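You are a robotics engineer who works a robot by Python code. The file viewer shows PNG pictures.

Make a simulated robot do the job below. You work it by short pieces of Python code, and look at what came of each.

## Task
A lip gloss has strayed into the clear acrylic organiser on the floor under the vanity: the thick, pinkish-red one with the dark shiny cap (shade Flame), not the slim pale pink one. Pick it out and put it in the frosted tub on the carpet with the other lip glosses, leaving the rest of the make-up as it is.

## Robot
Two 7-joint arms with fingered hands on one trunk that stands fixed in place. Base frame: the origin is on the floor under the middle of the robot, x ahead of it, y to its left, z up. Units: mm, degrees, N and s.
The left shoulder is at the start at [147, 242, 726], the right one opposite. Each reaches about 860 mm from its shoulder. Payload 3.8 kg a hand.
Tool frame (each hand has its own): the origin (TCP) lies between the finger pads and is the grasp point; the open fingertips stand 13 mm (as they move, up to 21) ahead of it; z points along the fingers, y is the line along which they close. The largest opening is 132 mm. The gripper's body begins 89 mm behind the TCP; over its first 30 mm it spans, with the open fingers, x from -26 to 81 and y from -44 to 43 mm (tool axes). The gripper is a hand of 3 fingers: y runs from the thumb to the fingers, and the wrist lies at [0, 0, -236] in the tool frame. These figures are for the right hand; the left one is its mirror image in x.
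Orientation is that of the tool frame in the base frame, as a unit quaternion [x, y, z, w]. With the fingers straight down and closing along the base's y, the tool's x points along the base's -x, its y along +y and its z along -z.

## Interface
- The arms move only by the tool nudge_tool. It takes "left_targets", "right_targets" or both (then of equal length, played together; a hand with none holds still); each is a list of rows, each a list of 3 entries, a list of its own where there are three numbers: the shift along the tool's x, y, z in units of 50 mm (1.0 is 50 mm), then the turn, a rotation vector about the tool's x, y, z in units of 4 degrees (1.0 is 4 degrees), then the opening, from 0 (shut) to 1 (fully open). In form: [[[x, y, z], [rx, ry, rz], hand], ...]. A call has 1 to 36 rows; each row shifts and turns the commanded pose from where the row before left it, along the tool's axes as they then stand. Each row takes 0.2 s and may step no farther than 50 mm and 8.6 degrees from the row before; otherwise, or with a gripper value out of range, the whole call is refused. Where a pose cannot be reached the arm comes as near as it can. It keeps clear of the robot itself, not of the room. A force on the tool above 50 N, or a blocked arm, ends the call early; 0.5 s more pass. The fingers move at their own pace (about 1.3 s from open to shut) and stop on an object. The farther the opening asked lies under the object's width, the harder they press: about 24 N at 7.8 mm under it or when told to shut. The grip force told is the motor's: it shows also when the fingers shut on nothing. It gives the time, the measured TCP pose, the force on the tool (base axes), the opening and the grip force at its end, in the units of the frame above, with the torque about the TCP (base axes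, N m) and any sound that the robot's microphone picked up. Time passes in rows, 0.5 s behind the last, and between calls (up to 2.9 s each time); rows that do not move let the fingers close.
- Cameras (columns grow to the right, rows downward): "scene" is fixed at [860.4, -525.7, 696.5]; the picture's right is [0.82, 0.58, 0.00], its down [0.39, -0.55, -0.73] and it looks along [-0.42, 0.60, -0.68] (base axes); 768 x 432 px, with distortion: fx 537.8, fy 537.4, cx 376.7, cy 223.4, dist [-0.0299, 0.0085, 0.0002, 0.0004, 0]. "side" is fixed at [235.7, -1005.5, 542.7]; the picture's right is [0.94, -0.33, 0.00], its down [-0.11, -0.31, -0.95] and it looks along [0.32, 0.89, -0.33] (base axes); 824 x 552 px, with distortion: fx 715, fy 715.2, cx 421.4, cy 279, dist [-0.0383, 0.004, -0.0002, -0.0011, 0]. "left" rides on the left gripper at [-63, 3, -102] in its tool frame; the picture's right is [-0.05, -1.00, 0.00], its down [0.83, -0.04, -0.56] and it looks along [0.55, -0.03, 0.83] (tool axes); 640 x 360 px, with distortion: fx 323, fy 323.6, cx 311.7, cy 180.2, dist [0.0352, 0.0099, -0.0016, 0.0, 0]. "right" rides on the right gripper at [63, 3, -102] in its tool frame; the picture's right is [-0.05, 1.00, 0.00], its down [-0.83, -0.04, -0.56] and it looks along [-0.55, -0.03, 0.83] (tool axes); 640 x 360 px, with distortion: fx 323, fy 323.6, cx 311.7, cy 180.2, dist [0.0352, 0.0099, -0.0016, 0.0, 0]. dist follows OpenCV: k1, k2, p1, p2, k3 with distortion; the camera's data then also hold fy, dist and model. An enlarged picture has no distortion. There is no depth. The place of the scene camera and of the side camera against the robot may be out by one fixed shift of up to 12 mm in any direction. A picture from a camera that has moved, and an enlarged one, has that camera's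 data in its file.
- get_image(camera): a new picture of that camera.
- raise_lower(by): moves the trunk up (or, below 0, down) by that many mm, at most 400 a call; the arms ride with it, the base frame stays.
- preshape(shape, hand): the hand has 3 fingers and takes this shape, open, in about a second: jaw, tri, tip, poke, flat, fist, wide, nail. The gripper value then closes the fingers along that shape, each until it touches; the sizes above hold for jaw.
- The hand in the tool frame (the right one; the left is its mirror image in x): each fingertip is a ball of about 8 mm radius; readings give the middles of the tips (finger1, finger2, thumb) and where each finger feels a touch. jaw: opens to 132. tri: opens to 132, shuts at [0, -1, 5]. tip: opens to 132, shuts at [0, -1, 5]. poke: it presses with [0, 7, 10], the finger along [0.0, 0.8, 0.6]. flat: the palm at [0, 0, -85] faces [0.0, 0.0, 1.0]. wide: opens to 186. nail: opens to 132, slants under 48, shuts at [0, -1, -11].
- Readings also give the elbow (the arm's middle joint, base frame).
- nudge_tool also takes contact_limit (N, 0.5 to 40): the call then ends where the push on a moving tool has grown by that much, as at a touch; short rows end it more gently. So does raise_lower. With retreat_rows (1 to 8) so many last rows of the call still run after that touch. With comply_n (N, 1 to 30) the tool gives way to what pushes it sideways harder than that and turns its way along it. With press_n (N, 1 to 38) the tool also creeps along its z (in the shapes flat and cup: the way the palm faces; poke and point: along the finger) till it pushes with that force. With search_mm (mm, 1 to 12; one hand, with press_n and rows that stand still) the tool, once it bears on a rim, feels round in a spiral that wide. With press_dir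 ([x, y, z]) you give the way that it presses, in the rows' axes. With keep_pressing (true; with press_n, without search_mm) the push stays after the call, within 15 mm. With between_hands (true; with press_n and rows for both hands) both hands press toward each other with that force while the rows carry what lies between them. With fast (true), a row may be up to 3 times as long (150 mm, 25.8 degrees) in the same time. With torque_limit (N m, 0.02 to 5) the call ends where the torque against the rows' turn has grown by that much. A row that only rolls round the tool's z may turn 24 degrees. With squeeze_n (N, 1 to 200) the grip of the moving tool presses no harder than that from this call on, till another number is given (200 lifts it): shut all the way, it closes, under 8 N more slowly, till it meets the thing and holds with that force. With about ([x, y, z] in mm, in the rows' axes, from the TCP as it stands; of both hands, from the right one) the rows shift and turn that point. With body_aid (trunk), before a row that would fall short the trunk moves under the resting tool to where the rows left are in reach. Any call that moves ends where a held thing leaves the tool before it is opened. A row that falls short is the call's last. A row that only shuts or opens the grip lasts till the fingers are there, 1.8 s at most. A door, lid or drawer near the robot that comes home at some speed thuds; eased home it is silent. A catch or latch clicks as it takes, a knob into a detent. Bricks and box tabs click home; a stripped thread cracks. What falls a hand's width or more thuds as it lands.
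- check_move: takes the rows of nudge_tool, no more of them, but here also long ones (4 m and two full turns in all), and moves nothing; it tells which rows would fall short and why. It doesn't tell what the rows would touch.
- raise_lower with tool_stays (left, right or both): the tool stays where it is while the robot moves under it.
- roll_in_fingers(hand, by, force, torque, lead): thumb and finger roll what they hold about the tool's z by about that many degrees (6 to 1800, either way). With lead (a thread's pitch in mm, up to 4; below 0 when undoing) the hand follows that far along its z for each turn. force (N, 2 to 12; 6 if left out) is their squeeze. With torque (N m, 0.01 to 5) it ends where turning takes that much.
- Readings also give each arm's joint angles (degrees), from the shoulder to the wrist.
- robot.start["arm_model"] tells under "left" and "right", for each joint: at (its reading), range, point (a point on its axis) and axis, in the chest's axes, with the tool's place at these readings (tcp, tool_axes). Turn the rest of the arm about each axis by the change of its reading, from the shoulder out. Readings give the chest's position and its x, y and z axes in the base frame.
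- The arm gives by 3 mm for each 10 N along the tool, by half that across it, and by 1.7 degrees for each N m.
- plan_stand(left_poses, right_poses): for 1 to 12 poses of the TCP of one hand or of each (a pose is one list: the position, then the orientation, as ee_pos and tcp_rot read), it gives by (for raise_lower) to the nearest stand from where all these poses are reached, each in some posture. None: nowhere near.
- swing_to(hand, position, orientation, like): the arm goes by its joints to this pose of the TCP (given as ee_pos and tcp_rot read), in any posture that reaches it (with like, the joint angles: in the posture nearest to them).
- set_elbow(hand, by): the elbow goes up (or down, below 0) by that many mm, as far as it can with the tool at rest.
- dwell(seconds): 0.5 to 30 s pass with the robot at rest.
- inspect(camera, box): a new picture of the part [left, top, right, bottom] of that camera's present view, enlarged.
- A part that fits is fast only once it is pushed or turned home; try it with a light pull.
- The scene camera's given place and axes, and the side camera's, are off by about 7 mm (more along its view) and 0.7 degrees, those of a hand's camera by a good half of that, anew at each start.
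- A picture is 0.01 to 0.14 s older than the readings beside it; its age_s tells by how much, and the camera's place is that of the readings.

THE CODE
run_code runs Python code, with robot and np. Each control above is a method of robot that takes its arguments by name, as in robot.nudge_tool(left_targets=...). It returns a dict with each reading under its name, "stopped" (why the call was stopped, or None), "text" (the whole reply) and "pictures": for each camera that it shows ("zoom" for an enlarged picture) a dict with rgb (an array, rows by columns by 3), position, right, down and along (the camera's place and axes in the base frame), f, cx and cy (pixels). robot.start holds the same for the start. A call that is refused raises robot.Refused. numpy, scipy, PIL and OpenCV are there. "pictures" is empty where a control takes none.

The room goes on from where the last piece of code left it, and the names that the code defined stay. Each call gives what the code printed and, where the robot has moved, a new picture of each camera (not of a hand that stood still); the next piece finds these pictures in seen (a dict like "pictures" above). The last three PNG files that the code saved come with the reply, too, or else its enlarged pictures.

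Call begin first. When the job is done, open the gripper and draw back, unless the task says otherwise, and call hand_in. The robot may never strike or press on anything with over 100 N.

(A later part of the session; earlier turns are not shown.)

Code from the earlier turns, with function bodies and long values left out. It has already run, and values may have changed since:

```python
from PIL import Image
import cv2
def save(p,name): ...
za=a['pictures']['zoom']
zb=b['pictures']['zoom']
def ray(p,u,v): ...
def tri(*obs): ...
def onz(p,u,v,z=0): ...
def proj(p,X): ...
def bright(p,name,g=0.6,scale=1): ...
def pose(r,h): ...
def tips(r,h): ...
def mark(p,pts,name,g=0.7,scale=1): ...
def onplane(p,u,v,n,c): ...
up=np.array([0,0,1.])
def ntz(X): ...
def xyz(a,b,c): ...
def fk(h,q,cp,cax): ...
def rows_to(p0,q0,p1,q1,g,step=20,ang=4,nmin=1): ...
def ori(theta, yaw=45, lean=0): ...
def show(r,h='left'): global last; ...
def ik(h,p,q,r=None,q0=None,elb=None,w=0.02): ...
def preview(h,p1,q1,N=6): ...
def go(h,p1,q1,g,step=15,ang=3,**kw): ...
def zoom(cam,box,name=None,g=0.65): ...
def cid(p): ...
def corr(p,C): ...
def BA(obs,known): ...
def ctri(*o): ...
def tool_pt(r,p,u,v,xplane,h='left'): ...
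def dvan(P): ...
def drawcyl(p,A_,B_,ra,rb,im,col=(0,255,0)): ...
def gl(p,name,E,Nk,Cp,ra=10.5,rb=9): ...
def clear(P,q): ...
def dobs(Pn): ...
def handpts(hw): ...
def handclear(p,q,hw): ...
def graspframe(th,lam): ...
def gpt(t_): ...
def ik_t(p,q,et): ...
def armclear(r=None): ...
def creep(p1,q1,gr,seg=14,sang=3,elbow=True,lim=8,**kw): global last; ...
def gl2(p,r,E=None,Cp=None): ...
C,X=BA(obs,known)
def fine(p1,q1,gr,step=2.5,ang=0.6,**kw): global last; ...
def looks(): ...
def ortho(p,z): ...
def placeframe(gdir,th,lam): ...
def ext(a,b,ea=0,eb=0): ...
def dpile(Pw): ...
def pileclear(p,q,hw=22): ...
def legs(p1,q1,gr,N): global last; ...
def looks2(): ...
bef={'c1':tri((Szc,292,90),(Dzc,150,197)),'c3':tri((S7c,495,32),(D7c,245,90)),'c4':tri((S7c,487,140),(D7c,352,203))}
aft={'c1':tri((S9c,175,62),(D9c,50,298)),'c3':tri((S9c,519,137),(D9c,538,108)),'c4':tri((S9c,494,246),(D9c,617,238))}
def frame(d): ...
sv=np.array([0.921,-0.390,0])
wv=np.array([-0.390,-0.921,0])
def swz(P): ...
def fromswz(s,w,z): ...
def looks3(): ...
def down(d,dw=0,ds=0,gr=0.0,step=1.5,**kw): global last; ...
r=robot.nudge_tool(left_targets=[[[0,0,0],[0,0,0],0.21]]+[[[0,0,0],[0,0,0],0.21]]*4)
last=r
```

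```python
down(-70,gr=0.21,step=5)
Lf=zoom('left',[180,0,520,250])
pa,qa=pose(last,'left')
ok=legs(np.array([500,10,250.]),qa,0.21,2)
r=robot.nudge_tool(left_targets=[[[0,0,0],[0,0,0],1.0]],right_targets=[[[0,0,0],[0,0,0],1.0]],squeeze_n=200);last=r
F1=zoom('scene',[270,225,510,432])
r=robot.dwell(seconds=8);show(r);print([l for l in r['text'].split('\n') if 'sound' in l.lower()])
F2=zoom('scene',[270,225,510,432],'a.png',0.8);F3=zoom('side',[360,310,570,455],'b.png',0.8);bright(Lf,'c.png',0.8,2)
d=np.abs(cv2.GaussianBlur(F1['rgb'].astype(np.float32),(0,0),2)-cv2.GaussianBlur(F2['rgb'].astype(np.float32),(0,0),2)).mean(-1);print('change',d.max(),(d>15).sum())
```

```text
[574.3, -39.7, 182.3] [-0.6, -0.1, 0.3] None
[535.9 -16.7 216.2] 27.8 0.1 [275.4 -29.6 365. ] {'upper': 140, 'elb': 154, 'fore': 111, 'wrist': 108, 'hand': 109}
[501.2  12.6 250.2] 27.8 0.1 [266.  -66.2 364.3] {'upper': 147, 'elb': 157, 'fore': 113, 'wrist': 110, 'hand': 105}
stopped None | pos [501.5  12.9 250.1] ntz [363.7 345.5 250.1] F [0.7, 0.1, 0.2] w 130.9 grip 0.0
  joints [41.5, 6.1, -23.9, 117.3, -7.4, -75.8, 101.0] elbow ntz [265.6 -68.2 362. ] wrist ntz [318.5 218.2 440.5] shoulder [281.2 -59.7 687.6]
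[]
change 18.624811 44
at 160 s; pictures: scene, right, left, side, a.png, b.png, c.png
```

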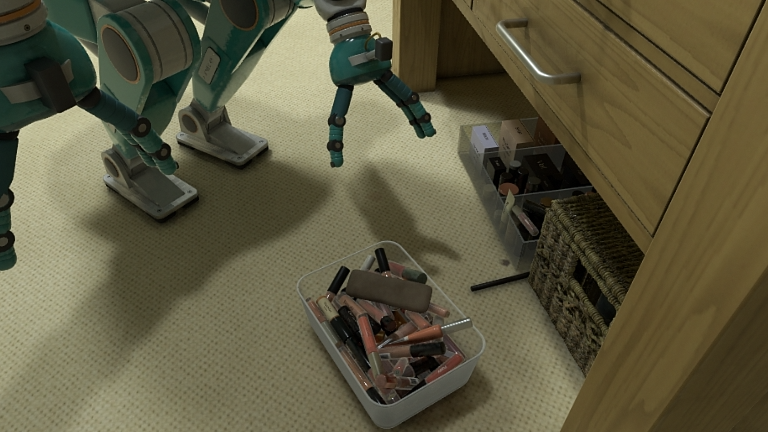

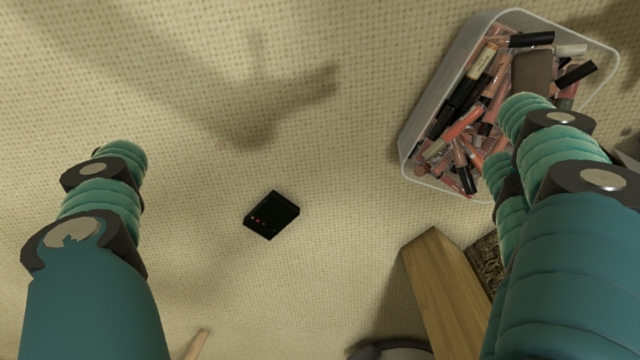

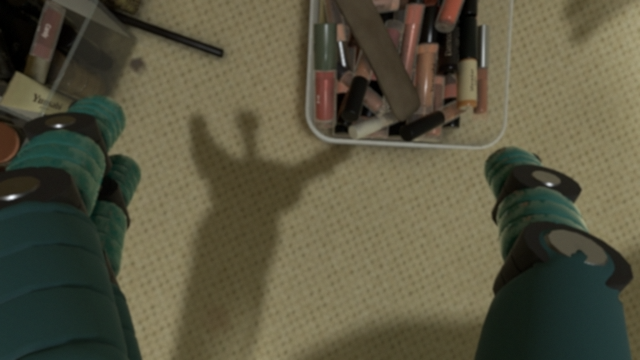

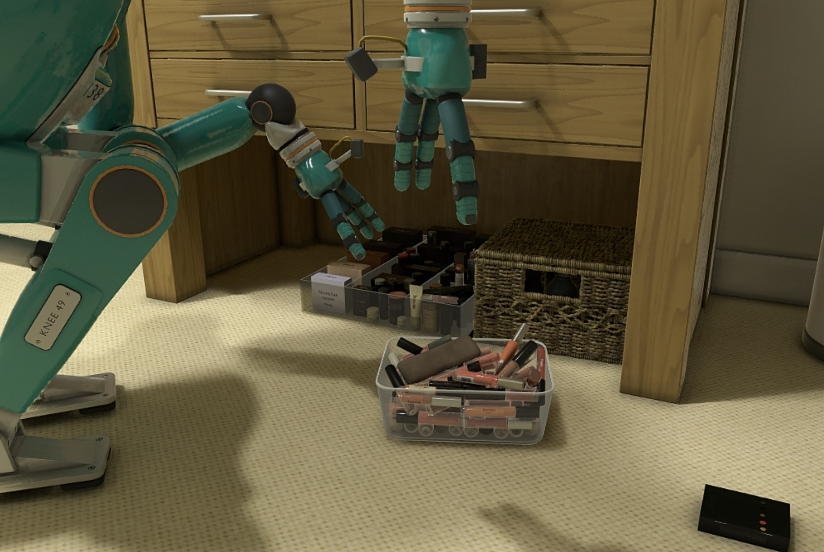

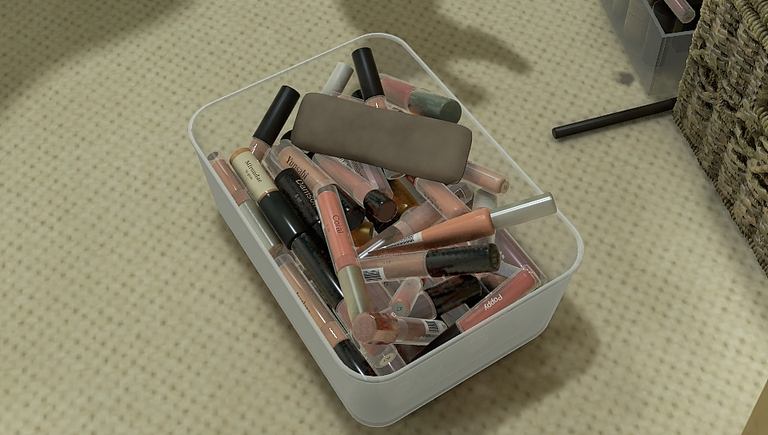

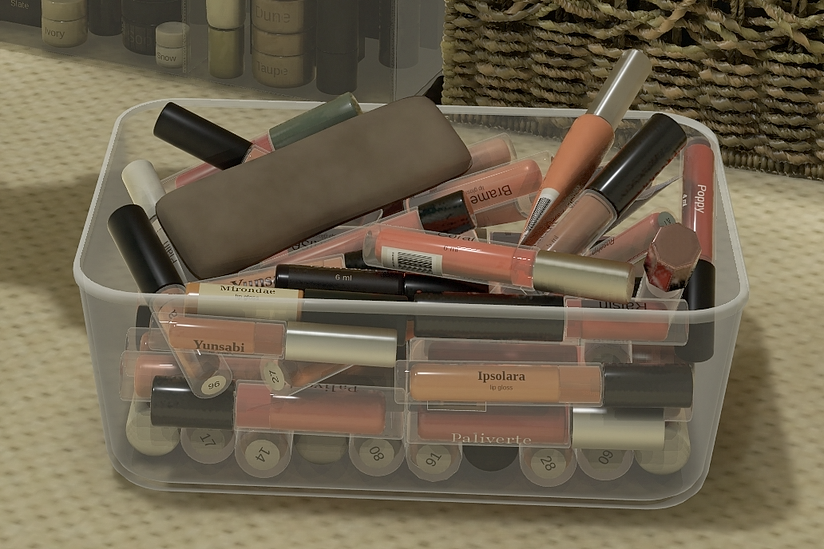

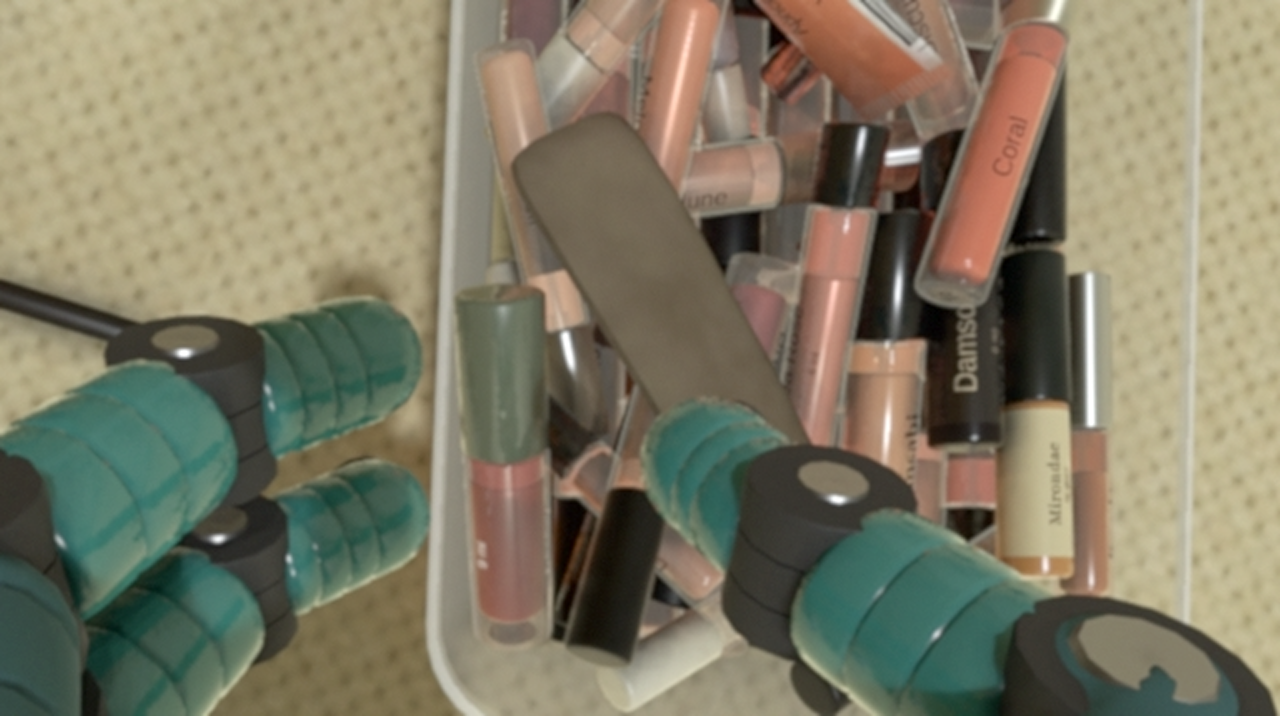

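```python
F2c,F3c,Lfc=corr(F2,C),corr(F3,C),corr(Lf,C)
for nm,o in {'cap end':[(F2c,452,112),(F3c,354,106),(Lfc,250,147)],'neck':[(F2c,414,99),(F3c,274,142),(Lfc,255,229)],'case c1':[(F2c,305,94),(F3c,158,201)],'case c3':[(F2c,470,129),(F3c,425,98)],'case c4':[(F2c,460,183),(F3c,470,164)]}.items():
    P,e=tri(*o);print(nm,P,'swz',swz(P),e)
    if nm.startswith('case'): aft[nm[-2:]]=(P,e)
print('case turn',np.degrees((frame(aft)*frame(bef).inv()).magnitude()))
O1=zoom('side',[290,210,490,345]);O2=zoom('scene',[440,100,640,280])
f=lambda p:(255*(np.asarray(p['rgb'])/255.)**0.7).astype(np.uint8)
Image.fromarray(np.hstack([f(za),f(O1)])).save('a.png');Image.fromarray(np.hstack([f(zb),f(O2)])).save('b.png')
```

```text
cap end [617.4 -54.9  91.6] swz [74.6 12.3 91.6] [1.3, 1.2, 0.4]
neck [583.1 -46.5  76.4] swz [39.8 17.9 76.4] [2.1, 1.4, 1.5]
case c1 [517.6 -95.   83.1] swz [-1.7 88.2 83.1] [0.2, 0.2]
case c3 [641.4 -69.6  99.6] swz [102.4  16.4  99.6] [1.2, 1.2]
case c4 [651.1 -97.6  79.2] swz [122.3  38.5  79.2] [0.3, 0.3]
case turn 13.69735482252795
at 160 s; pictures: a.png, b.png
```

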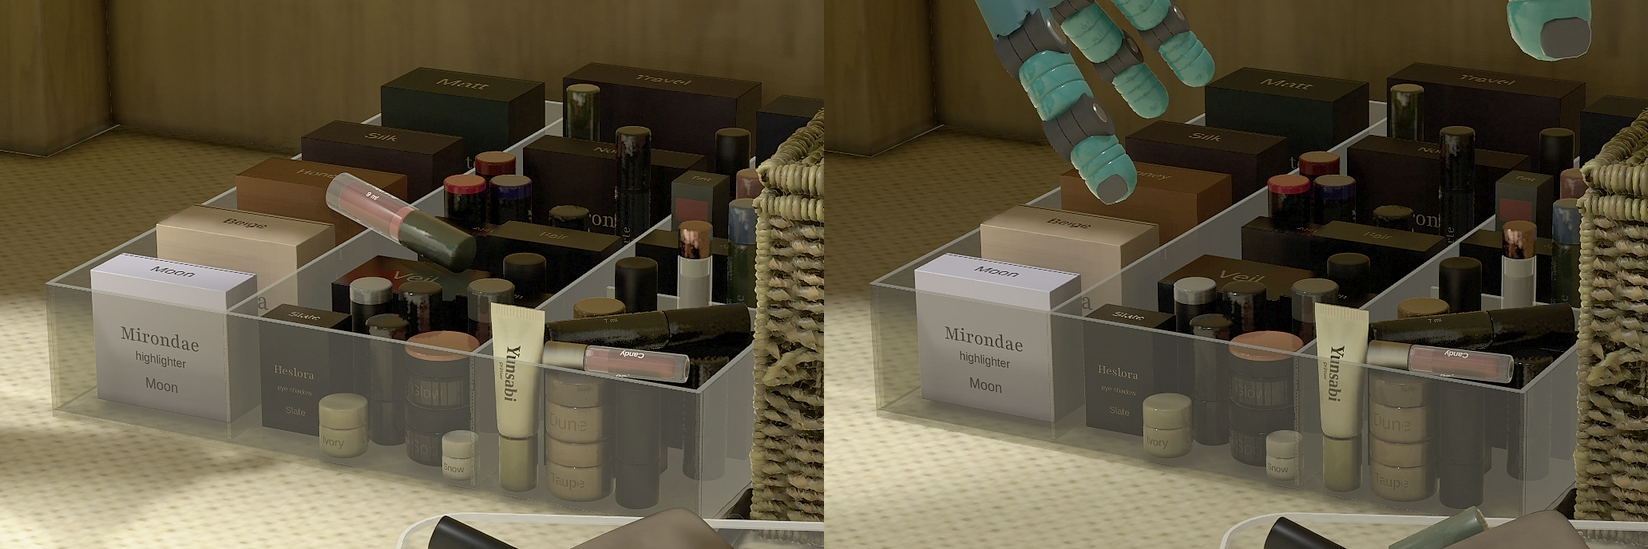

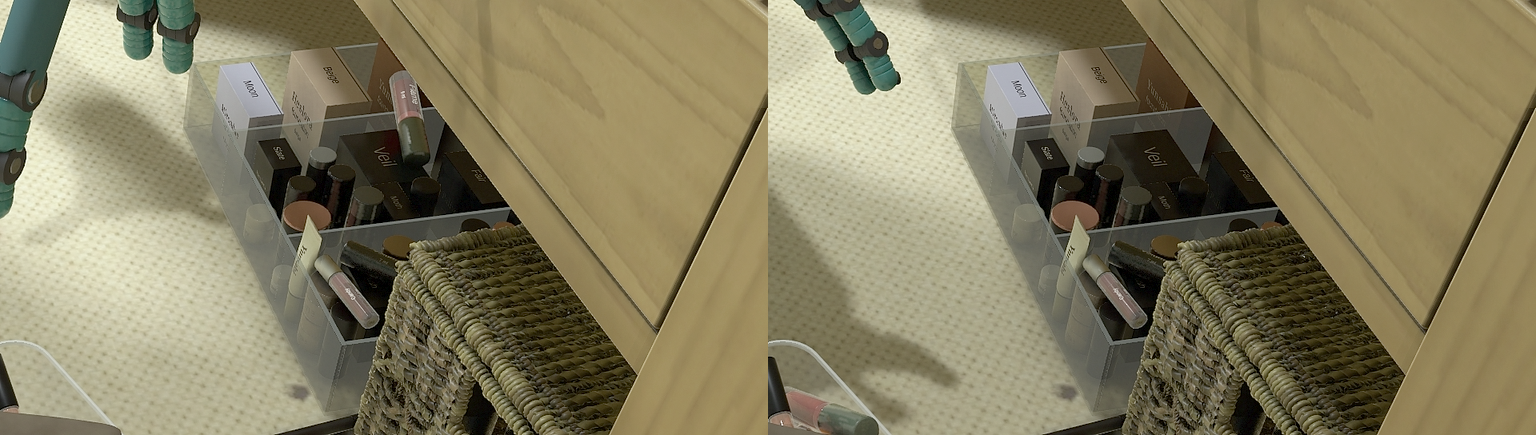

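Request:
hand_in()

```text
Handed in.
```

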